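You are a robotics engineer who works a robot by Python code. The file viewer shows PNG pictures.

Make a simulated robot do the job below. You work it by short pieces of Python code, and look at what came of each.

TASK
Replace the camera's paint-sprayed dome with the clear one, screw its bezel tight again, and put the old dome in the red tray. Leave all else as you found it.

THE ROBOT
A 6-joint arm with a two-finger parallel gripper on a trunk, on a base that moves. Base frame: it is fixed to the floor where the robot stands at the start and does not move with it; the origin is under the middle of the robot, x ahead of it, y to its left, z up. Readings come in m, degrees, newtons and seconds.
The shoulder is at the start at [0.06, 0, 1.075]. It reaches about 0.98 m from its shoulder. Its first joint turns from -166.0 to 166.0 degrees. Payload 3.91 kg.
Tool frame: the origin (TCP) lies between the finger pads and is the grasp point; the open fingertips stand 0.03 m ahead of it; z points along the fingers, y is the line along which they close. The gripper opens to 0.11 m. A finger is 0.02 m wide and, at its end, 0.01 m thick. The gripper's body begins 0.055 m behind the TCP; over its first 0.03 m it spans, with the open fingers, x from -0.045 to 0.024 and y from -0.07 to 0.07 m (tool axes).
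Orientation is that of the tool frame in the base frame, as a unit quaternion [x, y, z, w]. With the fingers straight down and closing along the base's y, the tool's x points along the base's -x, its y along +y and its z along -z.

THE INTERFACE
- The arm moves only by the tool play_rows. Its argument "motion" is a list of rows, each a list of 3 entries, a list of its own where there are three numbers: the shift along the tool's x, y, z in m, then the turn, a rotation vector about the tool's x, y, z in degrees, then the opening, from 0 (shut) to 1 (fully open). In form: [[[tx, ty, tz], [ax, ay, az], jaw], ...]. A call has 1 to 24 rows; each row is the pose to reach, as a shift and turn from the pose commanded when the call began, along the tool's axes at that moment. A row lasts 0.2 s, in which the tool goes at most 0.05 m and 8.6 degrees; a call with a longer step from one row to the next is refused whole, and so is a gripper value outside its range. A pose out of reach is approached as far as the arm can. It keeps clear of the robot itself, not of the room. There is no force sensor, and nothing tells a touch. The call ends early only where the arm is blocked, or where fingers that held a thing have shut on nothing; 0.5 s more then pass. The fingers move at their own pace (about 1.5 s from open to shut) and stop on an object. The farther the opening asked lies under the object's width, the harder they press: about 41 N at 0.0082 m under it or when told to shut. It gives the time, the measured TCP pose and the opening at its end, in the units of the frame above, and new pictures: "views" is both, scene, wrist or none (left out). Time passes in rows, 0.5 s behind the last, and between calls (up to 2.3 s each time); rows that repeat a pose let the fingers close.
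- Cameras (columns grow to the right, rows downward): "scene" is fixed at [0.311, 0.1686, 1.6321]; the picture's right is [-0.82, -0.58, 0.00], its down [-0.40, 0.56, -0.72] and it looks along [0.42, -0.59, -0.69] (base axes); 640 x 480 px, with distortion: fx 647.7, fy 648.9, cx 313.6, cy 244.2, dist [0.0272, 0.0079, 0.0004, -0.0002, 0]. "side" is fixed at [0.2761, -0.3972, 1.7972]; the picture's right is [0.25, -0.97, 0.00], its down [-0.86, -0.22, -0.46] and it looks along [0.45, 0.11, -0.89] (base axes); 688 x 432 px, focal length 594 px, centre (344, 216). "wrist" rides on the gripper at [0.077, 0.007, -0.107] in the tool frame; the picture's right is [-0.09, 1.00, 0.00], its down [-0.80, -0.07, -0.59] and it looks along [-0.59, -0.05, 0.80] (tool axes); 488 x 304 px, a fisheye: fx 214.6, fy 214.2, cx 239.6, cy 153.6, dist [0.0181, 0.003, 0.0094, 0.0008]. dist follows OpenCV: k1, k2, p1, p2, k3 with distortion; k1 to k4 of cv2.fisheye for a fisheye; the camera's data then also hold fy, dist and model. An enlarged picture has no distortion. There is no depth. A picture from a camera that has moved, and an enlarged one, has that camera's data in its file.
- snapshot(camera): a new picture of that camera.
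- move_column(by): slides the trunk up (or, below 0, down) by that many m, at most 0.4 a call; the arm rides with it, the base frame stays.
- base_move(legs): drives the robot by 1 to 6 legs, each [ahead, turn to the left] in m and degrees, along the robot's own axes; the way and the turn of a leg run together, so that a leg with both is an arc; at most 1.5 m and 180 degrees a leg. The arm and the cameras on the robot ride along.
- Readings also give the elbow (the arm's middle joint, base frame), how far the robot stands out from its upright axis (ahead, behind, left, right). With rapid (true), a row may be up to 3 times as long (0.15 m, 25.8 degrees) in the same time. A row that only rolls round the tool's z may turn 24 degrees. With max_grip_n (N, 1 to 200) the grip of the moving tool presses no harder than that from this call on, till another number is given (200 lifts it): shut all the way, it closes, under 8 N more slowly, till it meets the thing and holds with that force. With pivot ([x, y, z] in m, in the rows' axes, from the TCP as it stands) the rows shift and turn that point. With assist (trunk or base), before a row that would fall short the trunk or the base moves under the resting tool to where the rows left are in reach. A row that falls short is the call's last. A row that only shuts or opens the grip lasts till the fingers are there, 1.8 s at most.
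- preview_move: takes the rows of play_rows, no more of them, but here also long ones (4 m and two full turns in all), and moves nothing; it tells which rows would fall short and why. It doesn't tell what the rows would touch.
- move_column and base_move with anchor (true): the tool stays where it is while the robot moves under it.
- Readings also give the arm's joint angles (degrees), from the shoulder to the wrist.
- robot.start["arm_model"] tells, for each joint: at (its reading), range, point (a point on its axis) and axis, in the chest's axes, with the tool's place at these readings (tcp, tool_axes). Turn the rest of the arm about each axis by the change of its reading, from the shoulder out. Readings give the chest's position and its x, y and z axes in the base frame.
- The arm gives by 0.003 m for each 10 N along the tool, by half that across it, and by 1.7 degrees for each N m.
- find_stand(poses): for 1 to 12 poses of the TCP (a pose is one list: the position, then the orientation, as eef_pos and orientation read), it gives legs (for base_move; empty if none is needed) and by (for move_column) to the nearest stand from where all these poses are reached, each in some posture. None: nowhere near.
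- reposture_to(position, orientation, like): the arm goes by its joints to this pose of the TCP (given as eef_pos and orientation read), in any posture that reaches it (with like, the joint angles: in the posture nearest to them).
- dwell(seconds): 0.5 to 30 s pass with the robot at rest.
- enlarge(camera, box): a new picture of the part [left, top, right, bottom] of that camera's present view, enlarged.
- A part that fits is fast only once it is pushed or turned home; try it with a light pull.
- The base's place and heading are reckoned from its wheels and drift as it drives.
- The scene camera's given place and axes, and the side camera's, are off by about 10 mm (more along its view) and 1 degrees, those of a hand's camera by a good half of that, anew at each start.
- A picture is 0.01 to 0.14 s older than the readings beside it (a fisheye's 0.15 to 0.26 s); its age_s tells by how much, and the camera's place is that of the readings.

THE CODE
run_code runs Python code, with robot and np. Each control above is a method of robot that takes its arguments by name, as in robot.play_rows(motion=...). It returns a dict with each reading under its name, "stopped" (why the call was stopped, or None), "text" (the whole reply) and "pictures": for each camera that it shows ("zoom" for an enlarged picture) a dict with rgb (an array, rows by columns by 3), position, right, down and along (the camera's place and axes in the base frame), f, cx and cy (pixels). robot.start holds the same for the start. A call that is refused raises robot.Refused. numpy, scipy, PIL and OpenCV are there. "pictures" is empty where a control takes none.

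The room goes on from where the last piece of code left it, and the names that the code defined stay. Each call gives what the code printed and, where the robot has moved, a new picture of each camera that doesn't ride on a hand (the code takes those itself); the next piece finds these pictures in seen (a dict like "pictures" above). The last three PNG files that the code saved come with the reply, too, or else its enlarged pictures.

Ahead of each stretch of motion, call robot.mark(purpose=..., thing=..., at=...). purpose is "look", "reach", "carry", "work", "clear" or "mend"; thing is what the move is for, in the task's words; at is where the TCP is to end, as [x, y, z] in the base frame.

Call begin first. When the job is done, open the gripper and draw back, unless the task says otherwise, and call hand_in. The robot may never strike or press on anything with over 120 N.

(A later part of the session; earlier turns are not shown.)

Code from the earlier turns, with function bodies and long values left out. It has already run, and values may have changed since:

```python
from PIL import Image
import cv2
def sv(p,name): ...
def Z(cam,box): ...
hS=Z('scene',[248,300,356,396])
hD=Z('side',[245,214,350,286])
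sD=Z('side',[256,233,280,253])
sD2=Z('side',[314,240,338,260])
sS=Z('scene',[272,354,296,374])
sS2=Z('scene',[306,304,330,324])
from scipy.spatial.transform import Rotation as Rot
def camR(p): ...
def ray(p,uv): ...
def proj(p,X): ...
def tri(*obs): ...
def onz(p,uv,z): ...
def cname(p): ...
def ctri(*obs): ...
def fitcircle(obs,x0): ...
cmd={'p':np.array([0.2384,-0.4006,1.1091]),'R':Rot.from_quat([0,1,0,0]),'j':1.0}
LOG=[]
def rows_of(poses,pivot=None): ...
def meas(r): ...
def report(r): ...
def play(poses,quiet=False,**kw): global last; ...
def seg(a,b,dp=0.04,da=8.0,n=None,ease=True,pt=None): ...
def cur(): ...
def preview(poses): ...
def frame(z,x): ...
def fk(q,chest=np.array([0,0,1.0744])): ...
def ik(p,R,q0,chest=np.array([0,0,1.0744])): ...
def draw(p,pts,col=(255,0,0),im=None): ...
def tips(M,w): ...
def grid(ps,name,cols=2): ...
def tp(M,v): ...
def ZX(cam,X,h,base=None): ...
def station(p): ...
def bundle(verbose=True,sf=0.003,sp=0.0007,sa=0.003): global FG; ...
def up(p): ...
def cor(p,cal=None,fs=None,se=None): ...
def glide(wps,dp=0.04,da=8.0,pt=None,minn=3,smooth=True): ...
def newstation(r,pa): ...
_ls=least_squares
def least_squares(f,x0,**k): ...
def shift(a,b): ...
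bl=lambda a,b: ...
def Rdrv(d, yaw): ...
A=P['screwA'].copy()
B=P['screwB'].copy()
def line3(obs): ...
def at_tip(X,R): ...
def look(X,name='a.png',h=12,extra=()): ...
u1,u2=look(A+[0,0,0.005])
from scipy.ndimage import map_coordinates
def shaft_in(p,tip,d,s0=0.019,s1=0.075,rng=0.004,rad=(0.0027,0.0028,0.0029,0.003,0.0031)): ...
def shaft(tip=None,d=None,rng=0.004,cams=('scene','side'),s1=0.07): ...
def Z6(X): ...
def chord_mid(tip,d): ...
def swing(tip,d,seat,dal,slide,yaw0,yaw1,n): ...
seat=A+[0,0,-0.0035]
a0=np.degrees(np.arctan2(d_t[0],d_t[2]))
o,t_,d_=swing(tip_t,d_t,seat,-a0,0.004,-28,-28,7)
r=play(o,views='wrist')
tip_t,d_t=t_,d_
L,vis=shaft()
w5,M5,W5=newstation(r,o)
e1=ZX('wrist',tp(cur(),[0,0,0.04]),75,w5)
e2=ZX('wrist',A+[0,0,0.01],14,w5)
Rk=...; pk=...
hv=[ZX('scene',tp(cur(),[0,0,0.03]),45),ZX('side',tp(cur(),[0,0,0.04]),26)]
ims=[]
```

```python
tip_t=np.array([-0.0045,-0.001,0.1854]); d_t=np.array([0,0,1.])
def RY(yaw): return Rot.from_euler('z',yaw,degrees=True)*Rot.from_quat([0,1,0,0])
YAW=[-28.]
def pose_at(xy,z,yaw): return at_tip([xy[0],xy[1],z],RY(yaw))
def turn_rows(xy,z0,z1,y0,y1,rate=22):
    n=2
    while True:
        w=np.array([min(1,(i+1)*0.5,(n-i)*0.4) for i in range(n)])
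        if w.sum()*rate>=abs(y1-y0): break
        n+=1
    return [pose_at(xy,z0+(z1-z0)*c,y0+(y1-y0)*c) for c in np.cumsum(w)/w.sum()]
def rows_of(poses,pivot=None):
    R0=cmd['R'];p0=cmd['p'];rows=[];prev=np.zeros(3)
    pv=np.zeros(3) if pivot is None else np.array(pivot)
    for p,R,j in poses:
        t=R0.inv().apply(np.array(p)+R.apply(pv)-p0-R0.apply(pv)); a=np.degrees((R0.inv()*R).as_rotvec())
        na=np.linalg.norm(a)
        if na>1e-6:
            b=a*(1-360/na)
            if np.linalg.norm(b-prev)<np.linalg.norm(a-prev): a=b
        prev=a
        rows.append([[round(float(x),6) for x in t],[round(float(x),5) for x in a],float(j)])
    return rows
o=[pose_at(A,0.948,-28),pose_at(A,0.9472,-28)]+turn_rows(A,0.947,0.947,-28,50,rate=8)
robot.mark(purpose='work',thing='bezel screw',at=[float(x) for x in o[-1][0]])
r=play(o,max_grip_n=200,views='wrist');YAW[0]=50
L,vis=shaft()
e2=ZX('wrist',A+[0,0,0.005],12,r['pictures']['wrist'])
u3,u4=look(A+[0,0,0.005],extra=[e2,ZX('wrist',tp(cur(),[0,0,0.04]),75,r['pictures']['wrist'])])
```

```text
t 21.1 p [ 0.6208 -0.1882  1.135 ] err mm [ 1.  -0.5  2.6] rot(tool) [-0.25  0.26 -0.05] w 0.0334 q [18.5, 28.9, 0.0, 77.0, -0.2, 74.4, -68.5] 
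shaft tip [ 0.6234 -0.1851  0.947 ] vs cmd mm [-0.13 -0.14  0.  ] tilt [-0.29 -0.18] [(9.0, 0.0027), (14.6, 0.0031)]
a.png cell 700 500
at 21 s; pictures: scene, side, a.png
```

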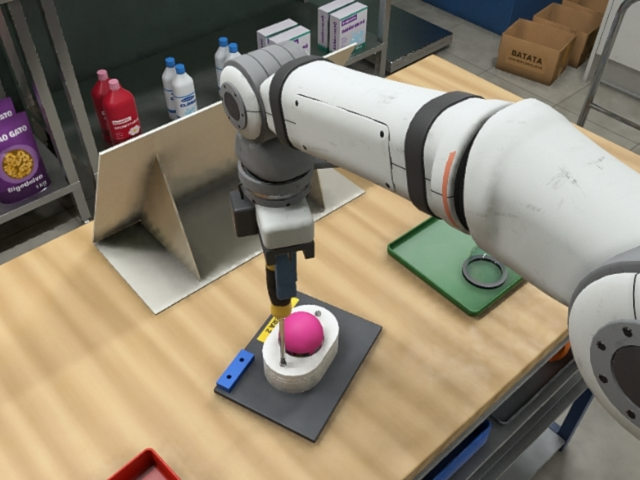

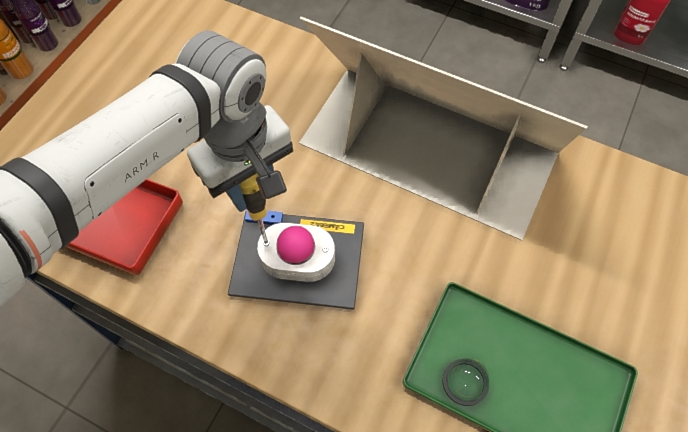

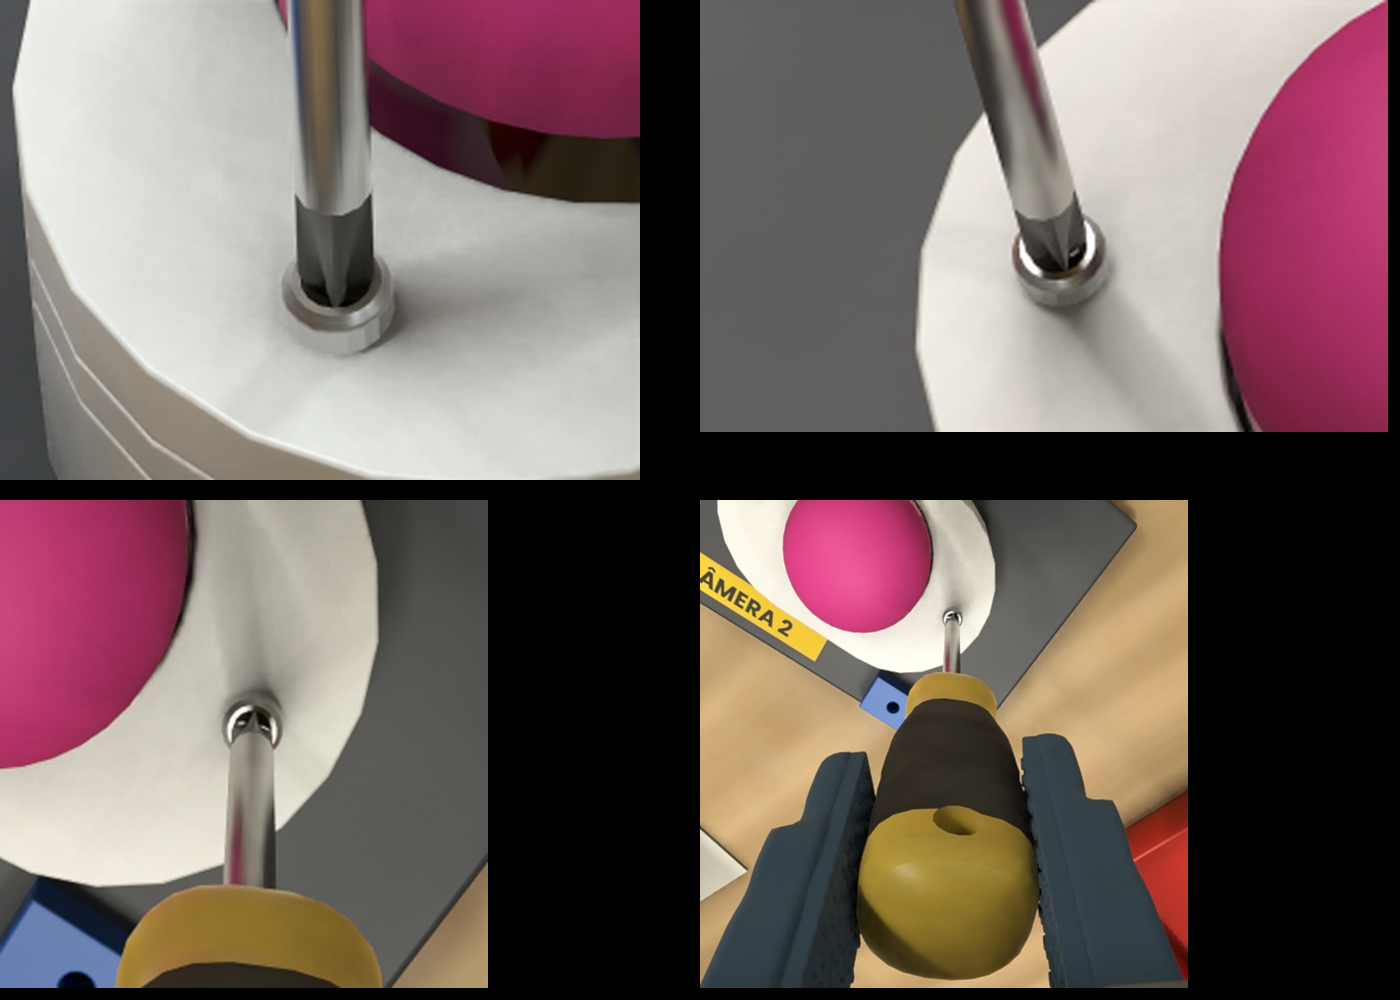

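```python
def PV(): return [float(tip_t[0]),float(tip_t[1]),float(tip_t[2])]
refA=(u1,u2)
o=turn_rows(A,0.947,0.947,50,142)
robot.mark(purpose='work',thing='bezel screw',at=[float(x) for x in o[-1][0]])
try:
    r=play(o,pivot=PV(),views='wrist');YAW[0]=142
except robot.Refused as e: print('refused',e)
L,vis=shaft()
e2=ZX('wrist',A+[0,0,0.005],12,r['pictures']['wrist'])
u5,u6=look(A+[0,0,0.005],extra=[e2,ZX('wrist',tp(cur(),[0,0,0.04]),75,r['pictures']['wrist'])])
def crop(p,c,h=80,k=4): return cv2.resize(p['rgb'][c[1]-h:c[1]+h,c[0]-h:c[0]+h],None,fx=k,fy=k,interpolation=cv2.INTER_CUBIC)
grid([crop(u,(337,285),80,2.5) for u in (u1,u3,u5)]+[crop(u,(357,250),80,2.5) for u in (u2,u4,u6)],'b.png',3)
```

```text
t 22.6 p [ 0.6277 -0.1882  1.1366] err mm [1.3 0.3 4.2] rot(tool) [-0.25 -0.03  0.28] w 0.0334 q [18.4, 29.8, 0.0, 75.5, -0.2, 74.8, -160.0] 
shaft tip [ 0.6229 -0.1851  0.947 ] vs cmd mm [-0.64 -0.2   0.  ] tilt [ 1.39 -0.38] [(9.2, 0.0027), (14.6, 0.0031)]
a.png cell 700 500
b.png cell 400 400
at 23 s; pictures: scene, side, a.png, b.png
```

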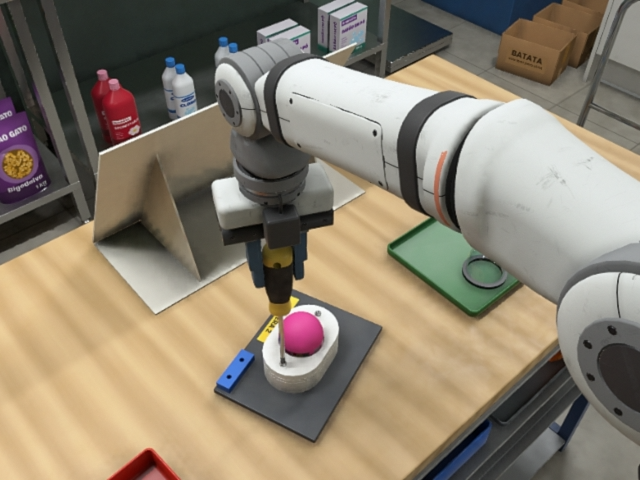

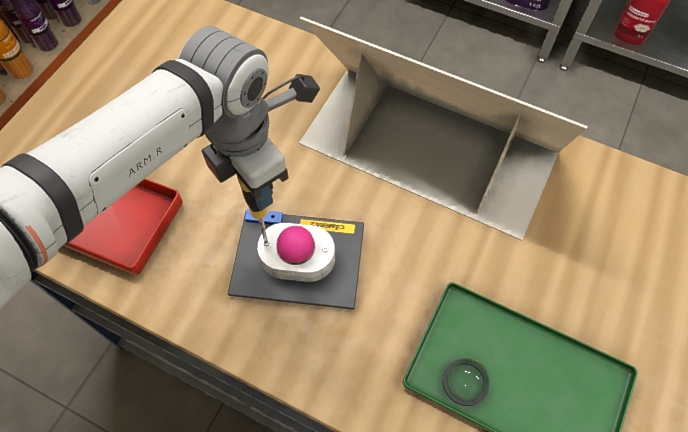

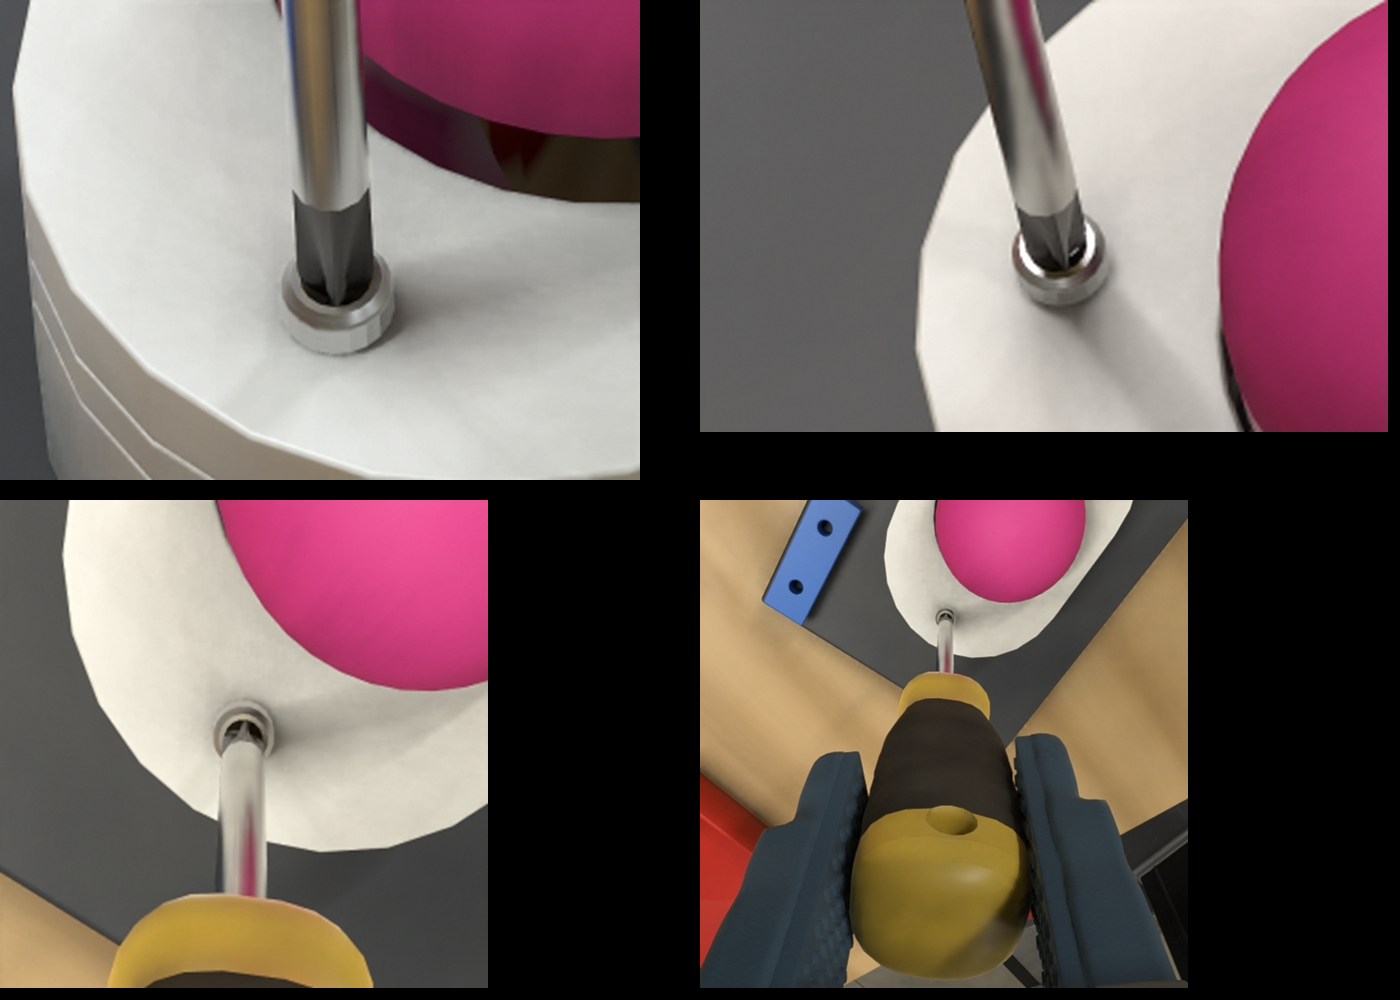

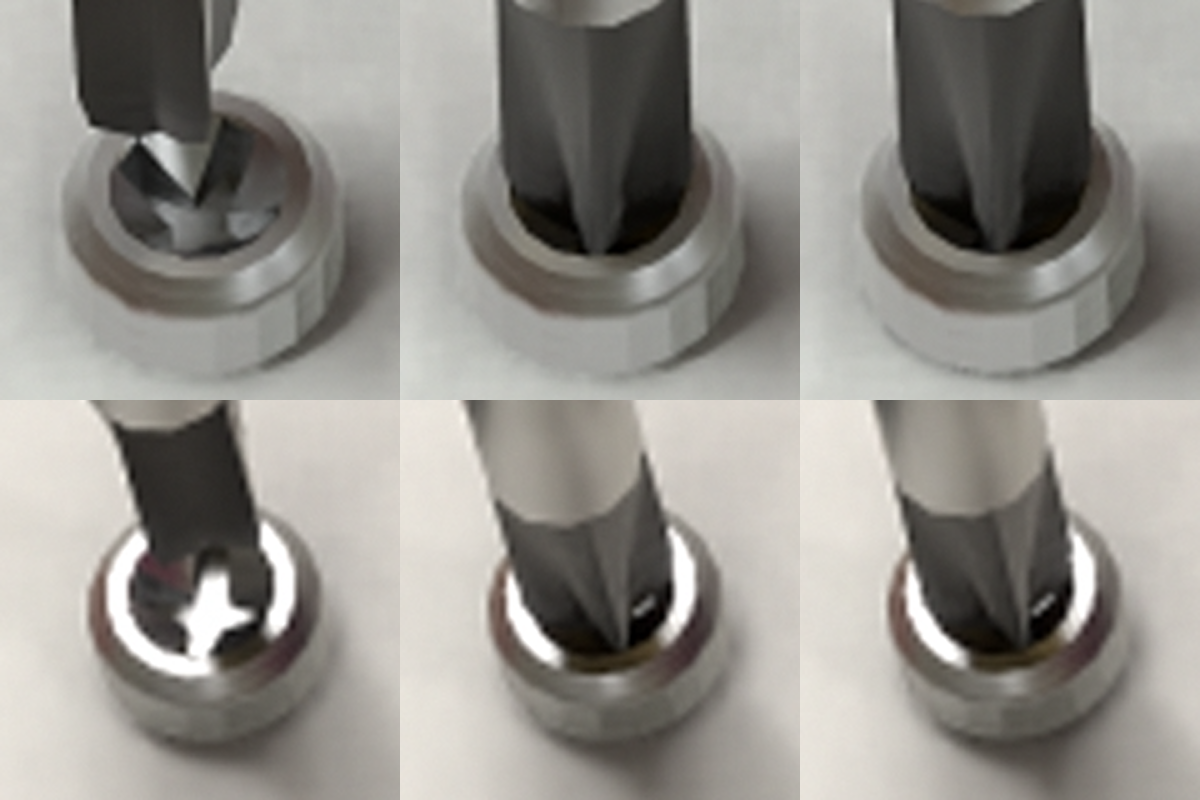

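```python
o=[pose_at(A,0.953,141),pose_at(A,0.959,139)]+turn_rows(A,0.959,0.959,139,-133)
robot.mark(purpose='work',thing='bezel screw',at=[float(x) for x in o[-1][0]])
try:
    r=play(o,pivot=PV(),views='wrist');YAW[0]=-133
except robot.Refused as e: print('refused',e)
L,vis=shaft()
e2=ZX('wrist',A+[0,0,0.005],12,r['pictures']['wrist'])
u5,u6=look(A+[0,0,0.005],extra=[e2]+vis)
grid([crop(u,(337,285),80,2.5) for u in (u1,u5)]+[crop(u,(357,250),80,2.5) for u in (u2,u6)],'b.png',2)
```

```text
t 26.3 p [ 0.6282 -0.1823  1.1446] err mm [0.9 0.  0.2] rot(tool) [ 0.15 -0.06  0.08] w 0.0334 q [17.9, 29.3, 0.0, 75.1, 0.0, 75.7, 115.1] 
shaft tip [ 0.6237 -0.1848  0.959 ] vs cmd mm [0.17 0.15 0.  ] tilt [0.66 0.27] [(10.4, 0.0029), (14.5, 0.0031)]
a.png cell 700 500
b.png cell 400 400
at 26 s; pictures: scene, side, a.png, b.png
```

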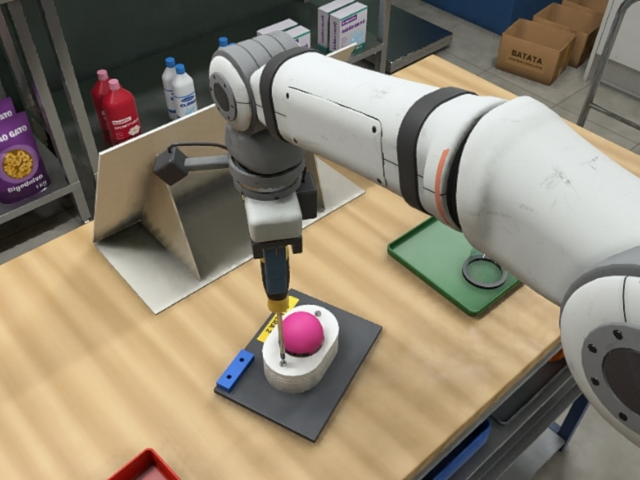

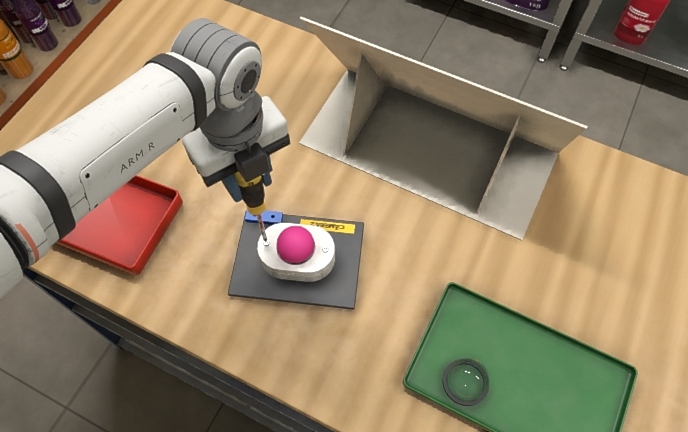

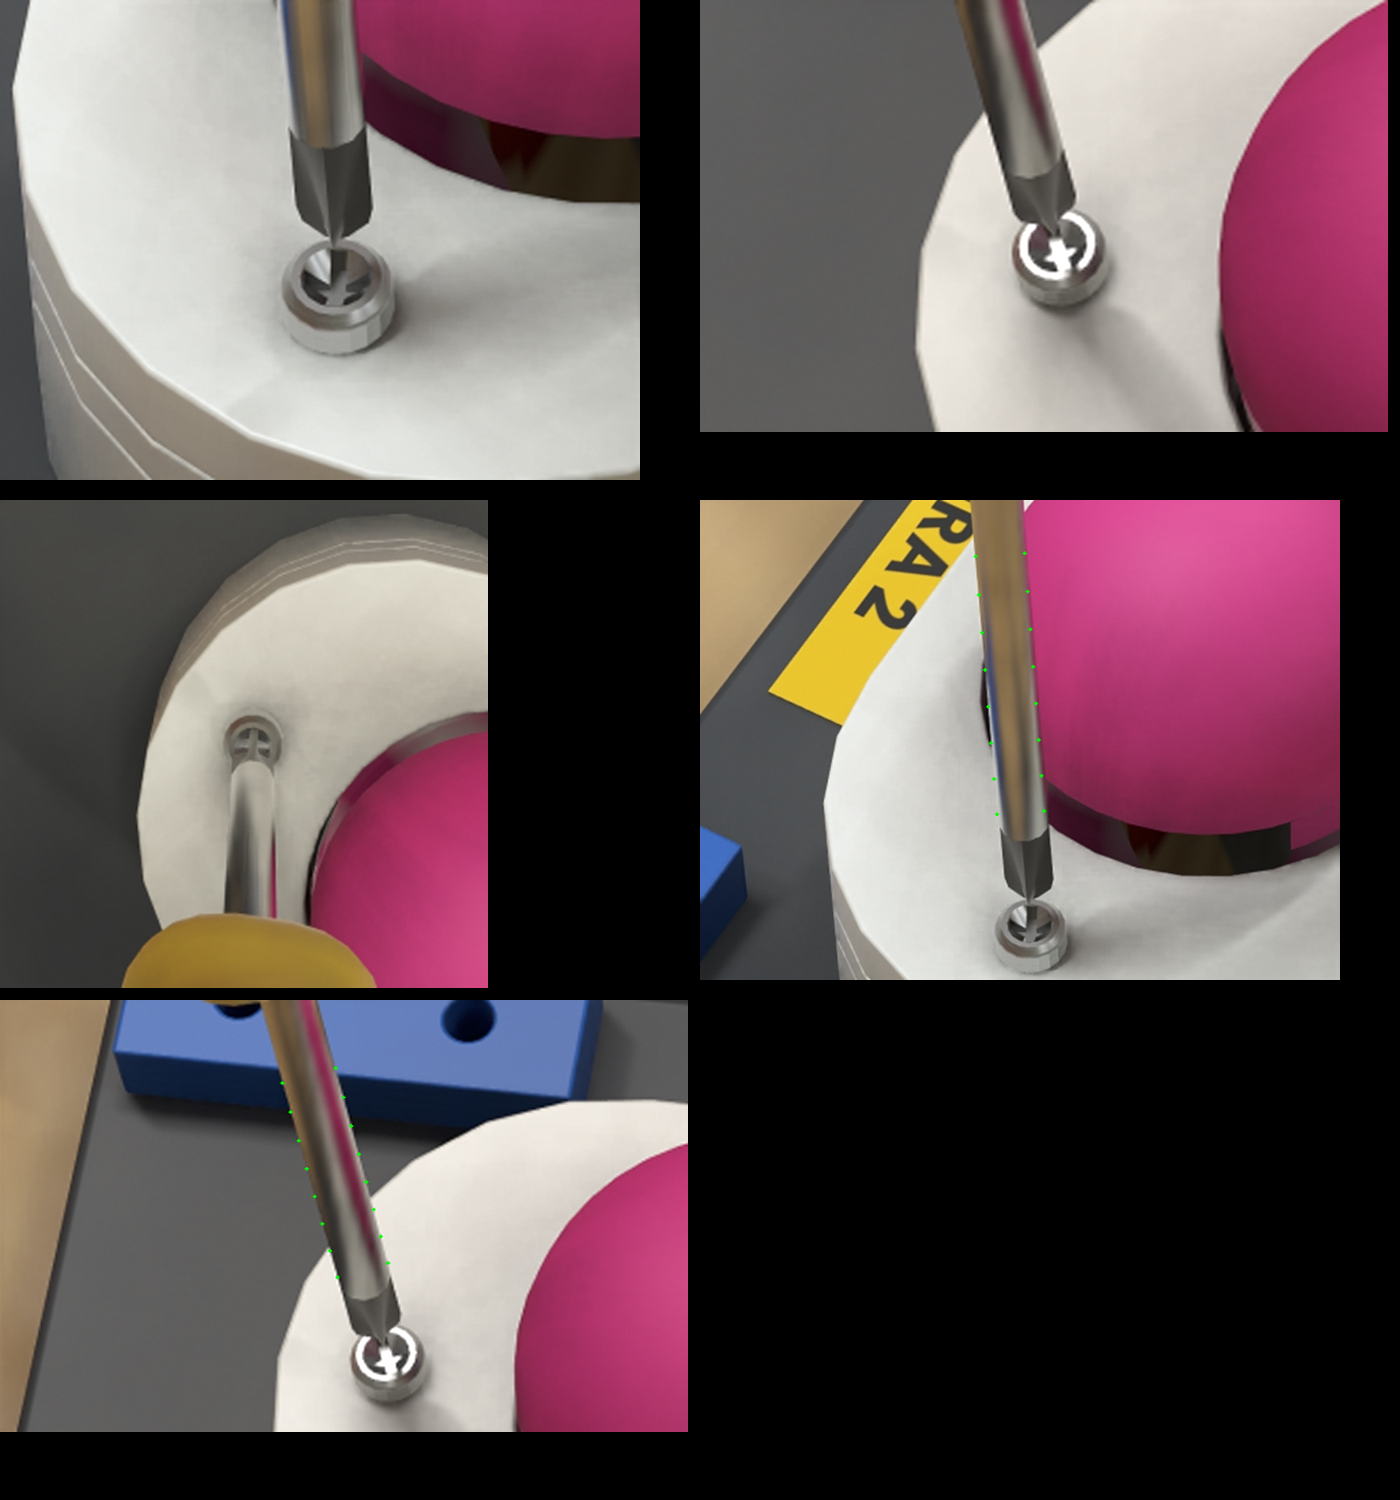

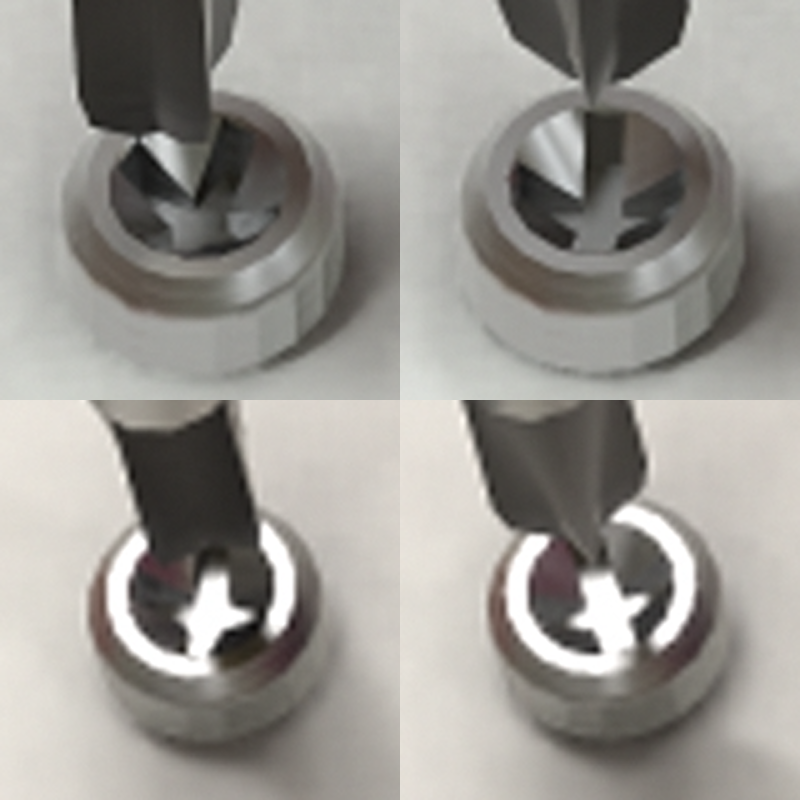

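```python
def rect(p,X,h=0.007,n=140):
    g=np.linspace(-h,h,n);xx,yy=np.meshgrid(g,g)
    uv=proj(cor(p),np.c_[X[0]-yy.ravel(),X[1]-xx.ravel(),np.full(n*n,X[2])])-0.5
    return np.stack([map_coordinates(p['rgb'][...,c].astype(np.float32),[uv[:,1],uv[:,0]],order=3,mode='nearest') for c in range(3)],-1).reshape(n,n,3)
def ringmask(r0,r1,h=0.007,n=140):
    g=np.linspace(-h,h,n);rr=np.hypot(*np.meshgrid(g,g));return (rr>r0)&(rr<r1)
def feat(im):
    g=im.mean(2);return cv2.GaussianBlur(g,(0,0),0.7)-cv2.GaussianBlur(g,(0,0),3)
def rise(p,ref,X,lo,hi):
    m=ringmask(0.0029,0.0047,n=70);a=feat(rect(ref,X,n=70))[m];a-=a.mean();best=[]
    zs=np.arange(lo,hi,0.00005)
    for dz in zs:
        b=feat(rect(p,X+[0,0,dz],n=70))[m];b-=b.mean();best.append(a@b/np.linalg.norm(a)/np.linalg.norm(b))
    k=int(np.argmax(best));return zs[k],best[k]
REF={'A':(sS,sD),'B':(sS2,sD2)};SX={'A':A,'B':B};H={'A':0.0002,'B':0.};TURN={'A':120,'B':0};OFF={'A':np.zeros(3),'B':np.zeros(3)}
print(rise(u5,sS,A,-0.001,0.002),rise(u6,sD,A,-0.001,0.002))
SEAT=0.9500
hist=[]
def inspect_screw(k,lo=-0.0012,hi=0.0015):
    X=SX[k];a=ZX('scene',X+[0,0,0.005],12);b=ZX('side',X+[0,0,0.005],12)
    ra=rise(a,REF[k][0],X,H[k]+lo,H[k]+hi);rb=rise(b,REF[k][1],X,H[k]+lo,H[k]+hi)
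    print(k,'turned',TURN[k],'rise mm',round(ra[0]*1000,2),round(float(ra[1]),2),round(rb[0]*1000,2),round(float(rb[1]),2))
    hist.append((k,TURN[k],a,b));return ra,rb
def show(n,name='b.png'):
    hs=hist[-n:]
    grid([crop(h[2],tuple(int(v) for v in proj(cor(h[2]),SX[h[0]]+[0,0,0.002])),100,2) for h in hs]+[crop(h[3],tuple(int(v) for v in proj(cor(h[3]),SX[h[0]]+[0,0,0.002])),100,2) for h in hs],name,len(hs))
def loosen(k,y1=142,back=-133,pre=0.0025):
    X=SX[k]+OFF[k];z=SEAT+H[k];y0=YAW[0]
    robot.mark(purpose='work',thing='bezel screw',at=[float(x) for x in pose_at(X,z,y1)[0]])
    r=play([pose_at(X,z+0.002,y0),pose_at(X,z-pre,y0+2)]+turn_rows(X,z-pre,z-pre,y0+2,y1,23.5),pivot=PV());TURN[k]+=y1-y0-5;YAW[0]=y1
    if back is None: return r
    zz=z+0.0075
    r=play([pose_at(X,z+0.004,y1-1),pose_at(X,zz,y1-3)]+turn_rows(X,zz,zz,y1-3,back,23.5),pivot=PV());YAW[0]=back
    return r
for i in range(2):
    loosen('A');ra,rb=inspect_screw('A');H['A']=ra[0];L,vis=shaft()
    if np.linalg.norm((L(0.955)-A)[:2])>0.0012: break
show(2)
```

```text
(np.float64(0.0001500000000000004), np.float32(0.7780722)) (np.float64(0.00020000000000000052), np.float32(0.8700219))
t 29.8 p [ 0.626  -0.1883  1.1376] err mm [-0.4  0.2  4.5] rot(tool) [-0.18  0.18  0.07] w 0.0334 q [18.3, 29.6, 0.0, 75.9, -0.3, 74.5, -160.1] 
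t 33.3 p [ 0.6289 -0.1816  1.145 ] err mm [1.6 0.7 1.9] rot(tool) [-0.16 -0.2  -0.03] w 0.0334 q [17.6, 29.3, 0.0, 75.2, -0.2, 75.5, 115.4] 
A turned 390 rise mm 0.75 0.7 0.75 0.8
shaft tip [ 0.6244 -0.1849  0.9577] vs cmd mm [0.87 0.06 0.  ] tilt [1.37 0.84] [(10.9, 0.0027), (15.1, 0.003)]
t 36.8 p [ 0.6257 -0.1903  1.1378] err mm [-0.7 -1.8  4.1] rot(tool) [ 0.25 -0.33  0.17] w 0.0334 q [18.7, 29.8, 0.0, 75.3, 0.4, 75.1, -160.6] 
t 40.2 p [ 0.6279 -0.1825  1.1436] err mm [ 0.6 -0.2 -0.1] rot(tool) [ 0.05 -0.11  0.08] w 0.0334 q [17.7, 29.3, 0.0, 75.1, 0.0, 75.6, 115.4] 
A turned 660 rise mm 1.4 0.71 1.35 0.81
shaft tip [ 0.6244 -0.1842  0.9583] vs cmd mm [0.89 0.72 0.  ] tilt [1.07 0.66] [(11.0, 0.0028), (14.4, 0.0031)]
b.png cell 400 400
at 40 s; pictures: scene, side, b.png
```

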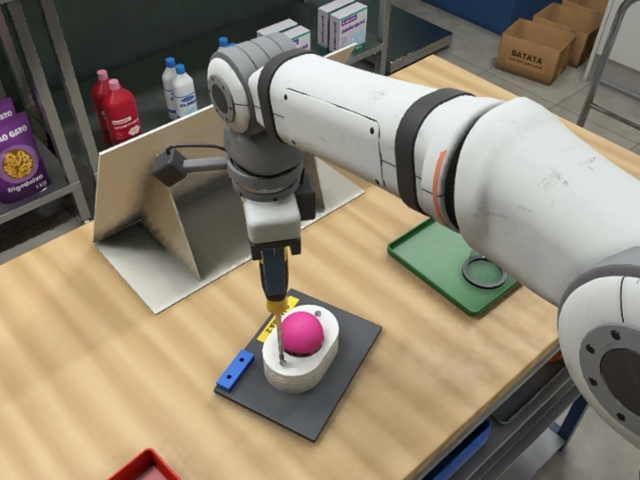

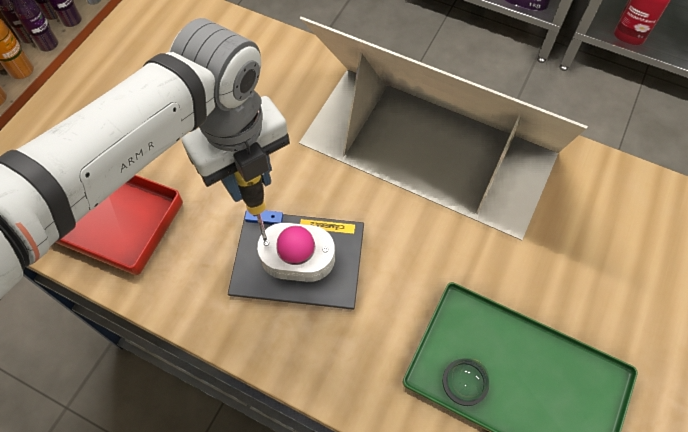

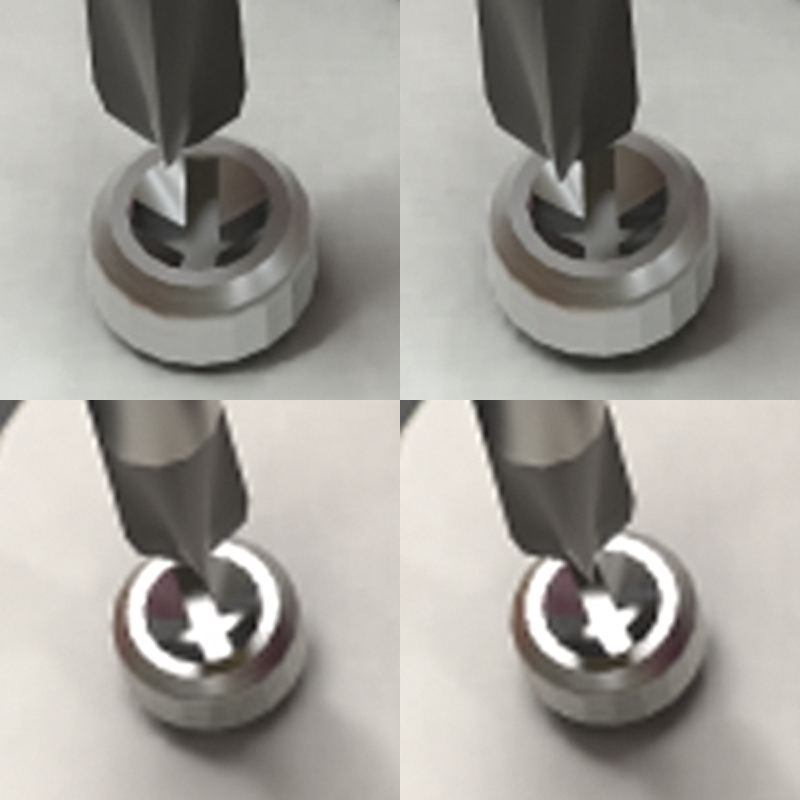

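```python
OFF['A']=np.array([-0.0008,-0.0004,0]);SEAT=0.9507
n=0
for i in range(3):
    h0=H['A'];loosen('A');n+=1;ra,rb=inspect_screw('A');L,vis=shaft()
    if ra[1]<0.5 or abs(ra[0]-rb[0])>0.0003 or abs(ra[0]-h0-0.0006)>0.0002: print('changed');break
    H['A']=ra[0]
    if np.linalg.norm((L(0.955)-A)[:2])>0.0012: break
show(n)
```

```text
t 43.6 p [ 0.6254 -0.1888  1.1381] err mm [-0.2  0.1  3.1] rot(tool) [-0.07  0.15 -0.08] w 0.0334 q [18.5, 29.4, 0.0, 76.0, 0.0, 74.4, -160.5] 
t 47.1 p [ 0.6277 -0.1828  1.1461] err mm [ 1.2 -0.1  1.1] rot(tool) [ 0.26 -0.01 -0.29] w 0.0334 q [17.9, 29.3, 0.0, 74.8, 0.0, 76.1, 114.8] 
A turned 930 rise mm 2.0 0.82 2.0 0.82
shaft tip [ 0.6241 -0.1856  0.9596] vs cmd mm [ 1.38 -0.31  0.  ] tilt [0.74 0.18] [(10.6, 0.0029), (15.2, 0.0031)]
t 50.7 p [ 0.6262 -0.19    1.1384] err mm [ 0.6 -1.1  2.8] rot(tool) [ 0.07 -0.15 -0.19] w 0.0334 q [18.5, 29.6, 0.0, 75.5, 0.1, 74.9, -160.8] 
t 54.3 p [ 0.6275 -0.1824  1.1455] err mm [ 1.   0.3 -0.1] rot(tool) [-0.01 -0.26  0.08] w 0.0334 q [17.8, 29.3, 0.0, 74.9, -0.2, 75.9, 115.2] 
A turned 1200 rise mm 2.6 0.74 2.55 0.77
shaft tip [ 0.6241 -0.1856  0.9602] vs cmd mm [ 1.45 -0.29  0.  ] tilt [0.39 0.24] [(10.0, 0.003), (15.1, 0.0031)]
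t 57.8 p [ 0.6247 -0.1882  1.1381] err mm [-0.9  0.7  1.9] rot(tool) [-0.1   0.4   0.17] w 0.0334 q [18.4, 29.3, 0.0, 75.9, -0.2, 74.6, -160.1] 
t 61.4 p [ 0.6261 -0.1831  1.147 ] err mm [-0.4 -0.4  0.8] rot(tool) [ 0.32  0.14 -0.29] w 0.0334 q [18.0, 29.1, 0.0, 75.0, 0.2, 75.9, 114.6] 
A turned 1470 rise mm 3.2 0.73 3.15 0.78
shaft tip [ 0.6228 -0.1858  0.9608] vs cmd mm [ 0.11 -0.43  0.  ] tilt [1.23 0.48] [(9.3, 0.0027), (14.8, 0.0031)]
b.png cell 400 400
at 61 s; pictures: scene, side, b.png
```

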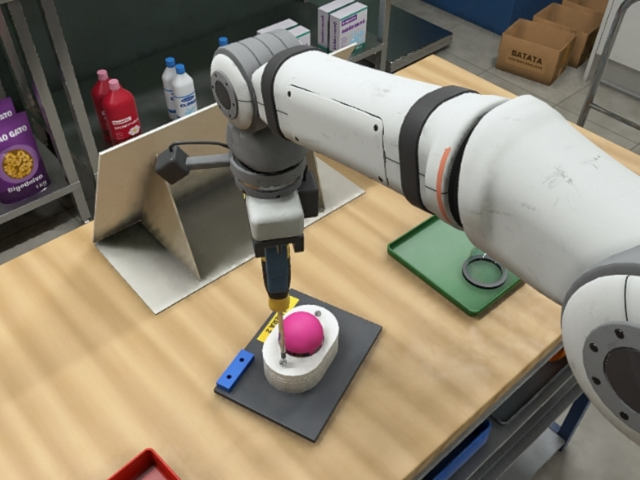

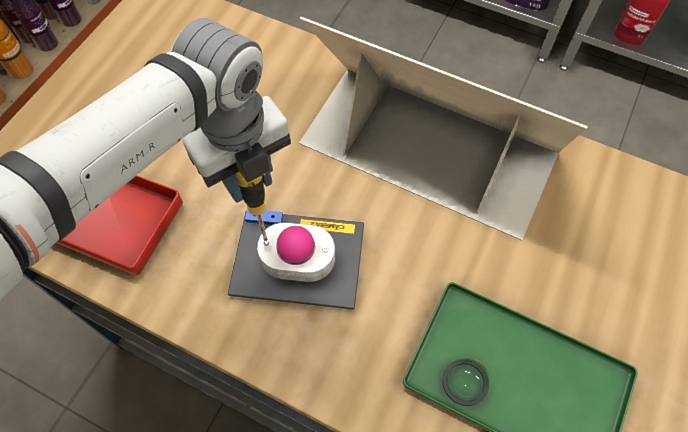

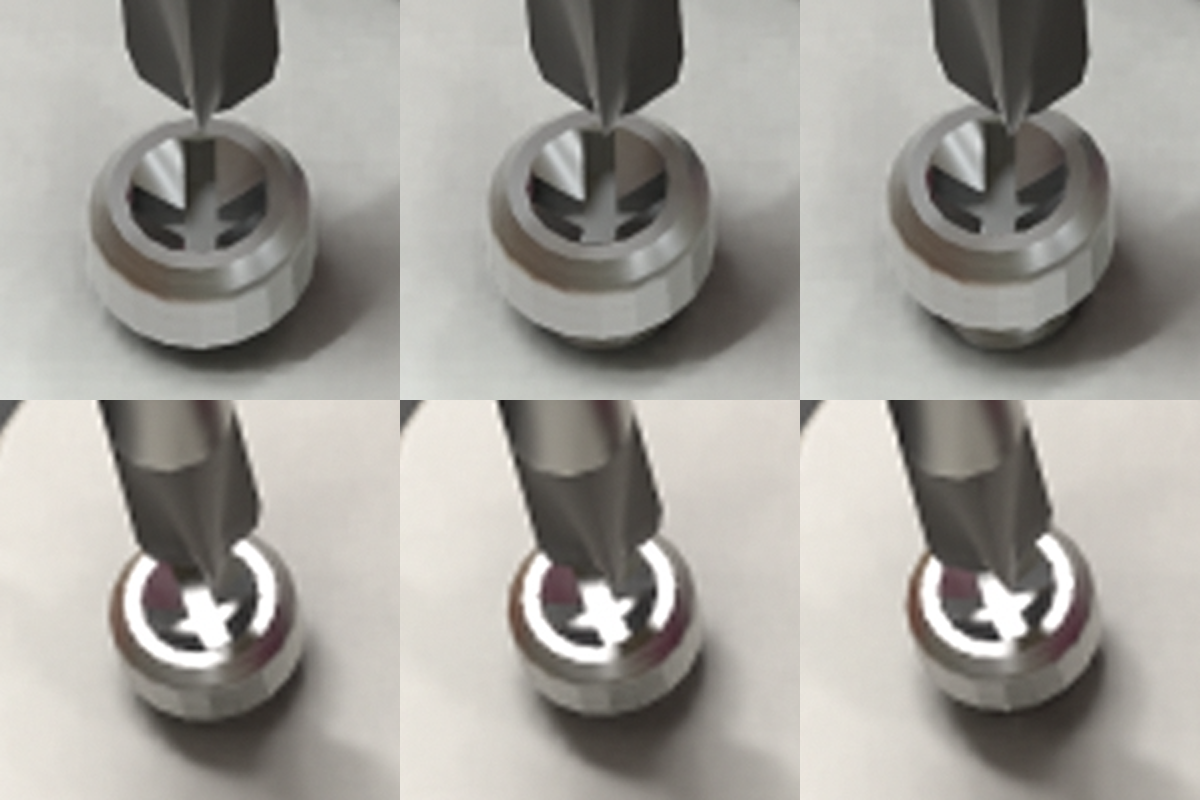

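```python
OFF['A']=np.array([-0.0007,0.0002,0])
def run_loosen(k,nmax):
    global L,vis,ra,rb
    n=0
    for i in range(nmax):
        h0=H[k];loosen(k);n+=1;ra,rb=inspect_screw(k);L,vis=shaft()
        if ra[1]<0.5 or abs(ra[0]-rb[0])>0.0003 or abs(ra[0]-h0-0.0006)>0.00012: print('changed');break
        H[k]=ra[0]
        if np.linalg.norm((L(0.958)-SX[k])[:2])>0.0014: print('off centre');break
    show(n)
run_loosen('A',3)
```

```text
t 64.9 p [ 0.6275 -0.1893  1.14  ] err mm [ 1.8 -1.   3.2] rot(tool) [-0.04 -0.11 -0.3 ] w 0.0334 q [18.4, 29.7, 0.0, 75.2, -0.1, 75.2, -160.6] 
t 68.4 p [ 0.6275 -0.1821  1.1474] err mm [0.9 0.  0.6] rot(tool) [-0.05  0.11  0.12] w 0.0334 q [18.0, 29.0, 0.0, 75.1, 0.1, 75.8, 115.1] 
A turned 1740 rise mm 3.8 0.74 3.65 0.75
shaft tip [ 0.6246 -0.1854  0.9614] vs cmd mm [ 1.76 -0.63  0.  ] tilt [0.39 0.24] [(10.5, 0.0029), (15.0, 0.0031)]
t 71.8 p [ 0.6268 -0.1893  1.1395] err mm [ 1.1 -1.   2.1] rot(tool) [-0.04 -0.11 -0.3 ] w 0.0334 q [18.5, 29.6, 0.0, 75.4, 0.0, 75.1, -160.9] 
t 75.2 p [ 0.6258 -0.1806  1.1481] err mm [-0.8  1.5  0.7] rot(tool) [-0.26  0.01 -0.03] w 0.0334 q [17.7, 28.9, 0.0, 75.2, -0.2, 75.7, 115.4] 
A turned 2010 rise mm 4.35 0.38 3.05 0.79
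shaft tip [ 0.6239 -0.1848  0.962 ] vs cmd mm [ 1.06 -0.06  0.  ] tilt [0.83 0.92] [(10.1, 0.0027), (14.1, 0.0031)]
changed
b.png cell 400 400
at 75 s; pictures: scene, side, b.png
```

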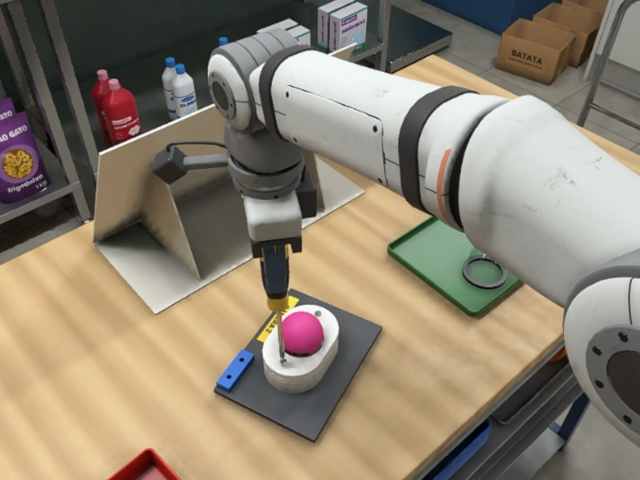

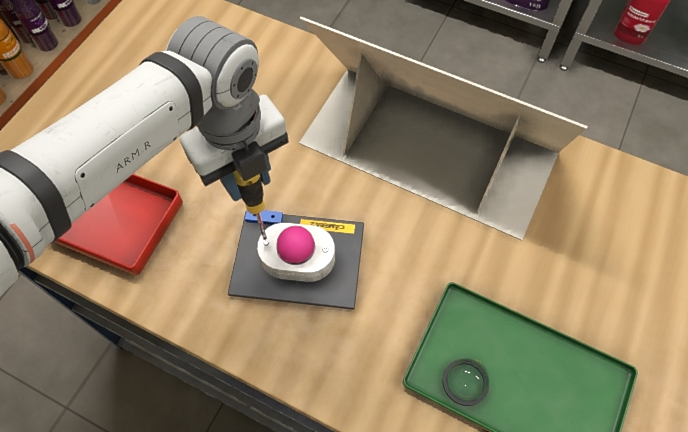

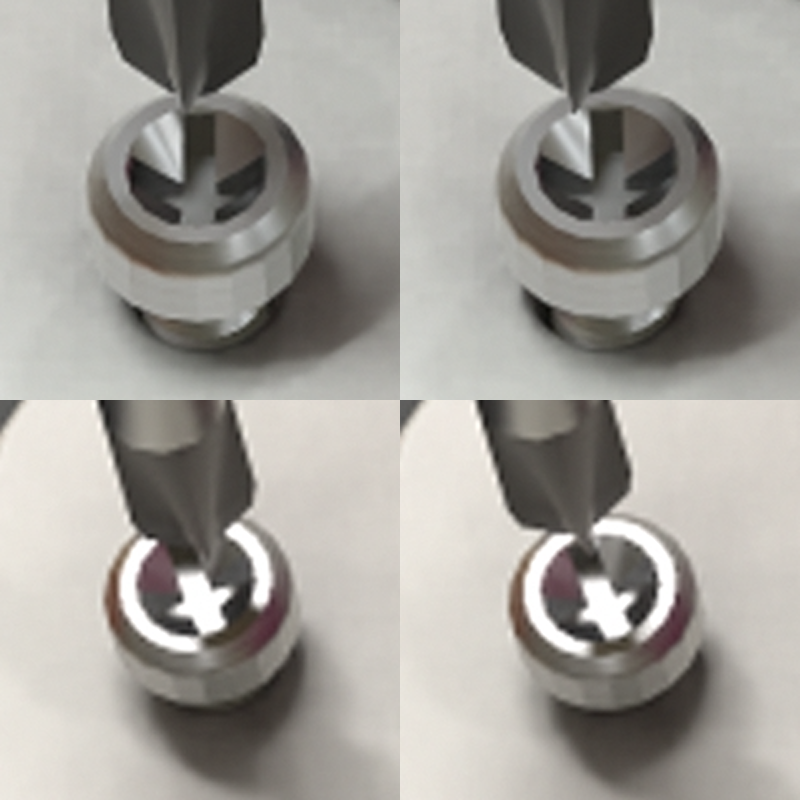

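```python
def head3(k,a,b,z0):
    from scipy.optimize import minimize
    m=ringmask(0.0029,0.0047,n=70);T=[]
    for ref in REF[k]:
        t=feat(rect(ref,SX[k],n=70))[m];T.append((t-t.mean())/np.linalg.norm(t-t.mean()))
    def f(x):
        s=0
        for p,t in zip((a,b),T):
            v=feat(rect(p,SX[k]+np.array(x)/1000,n=70))[m];v-=v.mean();s-=t@v/np.linalg.norm(v)
        return s
    best=min((minimize(f,[dx,dy,z0*1000],method='Nelder-Mead',options={'initial_simplex':np.array([dx,dy,z0*1000])+np.r_[np.zeros((1,3)),np.eye(3)*0.4],'xatol':0.03,'fatol':0.003}) for dx,dy in ((0,0),(-.6,0),(0,-.6))),key=lambda s:s.fun)
    return best.x,-best.fun/2
print(head3('A',*hist[-1][2:],0.004),head3('A',*hist[-2][2:],0.0038))
def fitsphere(obs,x0):
    def res(x): return [np.linalg.norm(np.cross(x[:3]-o,d))-x[3] for p,uvs in obs for o,d in [ray(cor(p),uv) for uv in uvs]]
    s=_ls(res,x0);return s.x,np.abs(s.fun).max()
DS,e=fitsphere([(hS,[(203,165),(235,90),(315,57),(395,92),(427,165)]),(hD,[(218,182),(250,102),(333,69),(415,104),(447,182)])],[0.63,-0.23,0.956,0.029]);print(DS,e,(A+B)/2)
OFF['B']=np.array([-0.0008,0.0001,0])
XB=B+OFF['B']
o=glide([pose_at(A,1.003,-138),pose_at(XB,1.003,-160),pose_at(XB,0.958,-165)],dp=0.03)
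for p_ in o: print(tp(p_,tip_t),round(np.linalg.norm(tp(p_,tip_t)-DS[:3])-DS[3],4))
robot.mark(purpose='reach',thing='bezel screw',at=[float(x) for x in o[-1][0]])
r=play(o);YAW[0]=-165
L,vis=shaft();print((L(0.958)-B)*1000);inspect_screw('B');show(1);grid(vis,'a.png')
```

```text
(array([-0.2667, -0.3221,  3.9359]), np.float64(0.7996058464050293)) (array([-0.0126, -0.0188,  3.7565]), np.float64(0.7426367998123169))
[ 0.6295 -0.2307  0.9597  0.0291] 0.0002965408038848663 [ 0.6295 -0.2307  0.9541]
[ 0.623  -0.1848  0.9746] 0.0195
[ 0.6241 -0.1904  0.9982] 0.0269
[ 0.6273 -0.2166  1.003 ] 0.0164
[ 0.6306 -0.2439  1.003 ] 0.0161
[ 0.6339 -0.2703  0.9988] 0.0266
[ 0.6347 -0.2763  0.9754] 0.0193
[ 0.6347 -0.2763  0.9614] 0.0168
[ 0.6347 -0.2763  0.958 ] 0.0168
t 77.2 p [ 0.6386 -0.279   1.1436] err mm [-0.7 -2.9  0.2] rot(tool) [-0.01  0.11 -0.17] w 0.0334 q [25.7, 37.1, 0.0, 62.3, 0.1, 80.6, 139.1] 
shaft tip [ 0.6356 -0.2791  0.958 ] vs cmd mm [ 0.94 -2.78  0.  ] tilt [ 0.55 -0.18] [(8.3, 0.003), (25.4, 0.003)]
[ 0.1444 -2.6824  3.9027]
B turned 0 rise mm -0.0 0.89 -0.05 0.87
b.png cell 400 400
a.png cell 700 500
at 77 s; pictures: scene, side, b.png, a.png
```

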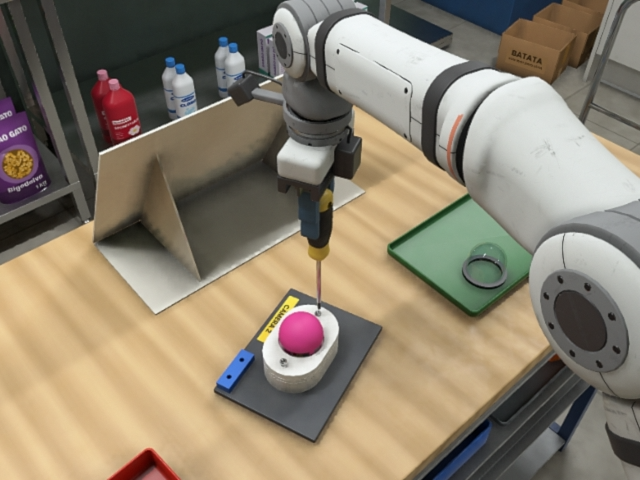

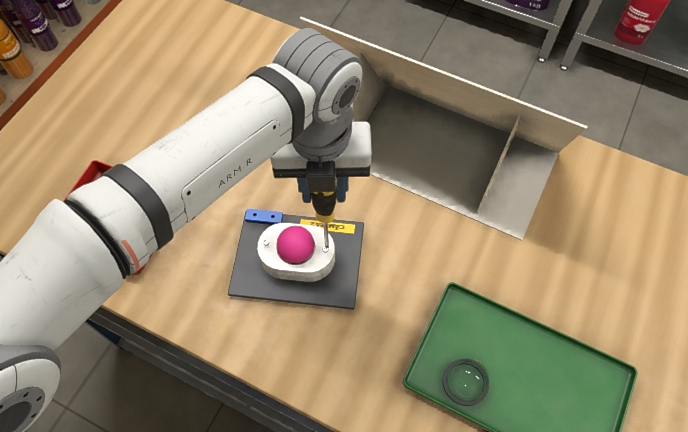

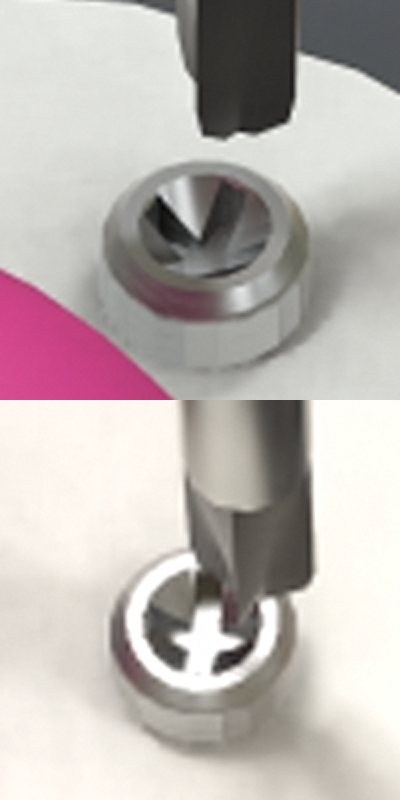

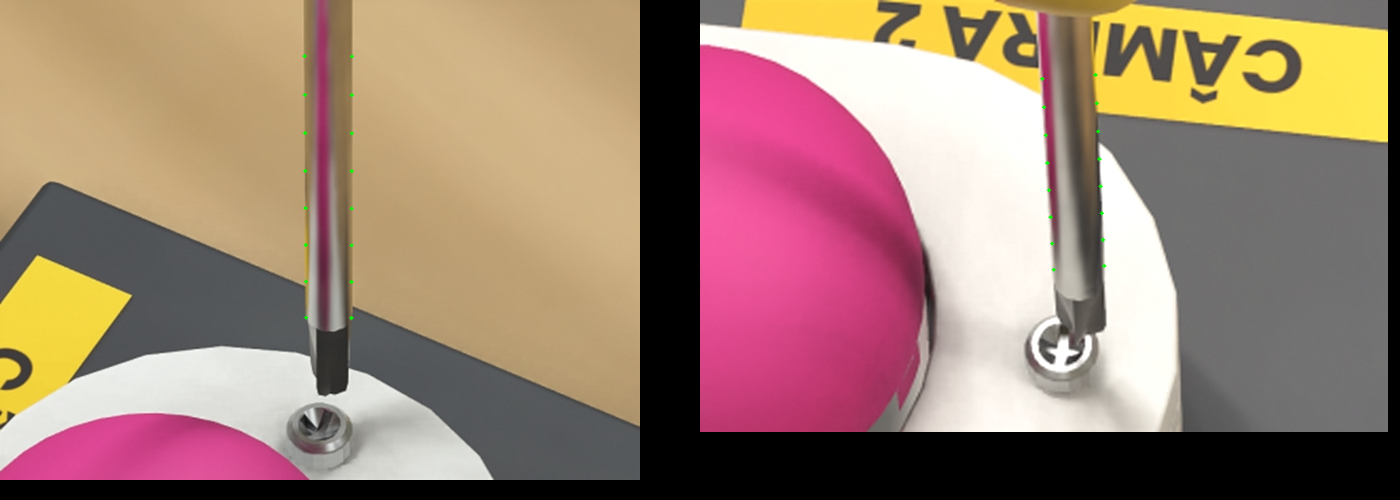

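```python
OFF['B']=np.array([-0.0009,0.0019,0]);XB=B+OFF['B']
r=play([pose_at(XB,0.9558,-165)])
L,vis=shaft();print((L(0.956)-B)*1000);inspect_screw('B');show(1)
```

```text
t 77.7 p [ 0.6389 -0.276   1.142 ] err mm [-0.3 -1.7  0.8] rot(tool) [-0.01  0.11 -0.17] w 0.0334 q [25.5, 36.9, 0.0, 62.9, 0.1, 80.1, 139.3] 
shaft tip [ 0.6355 -0.2759  0.9558] vs cmd mm [ 0.96 -1.46  0.  ] tilt [ 0.43 -0.21] [(8.6, 0.003), (26.1, 0.003)]
[0.066  0.4371 1.9027]
B turned 0 rise mm -0.05 0.62 -0.15 0.73
b.png cell 400 400
at 78 s; pictures: scene, side, b.png
```

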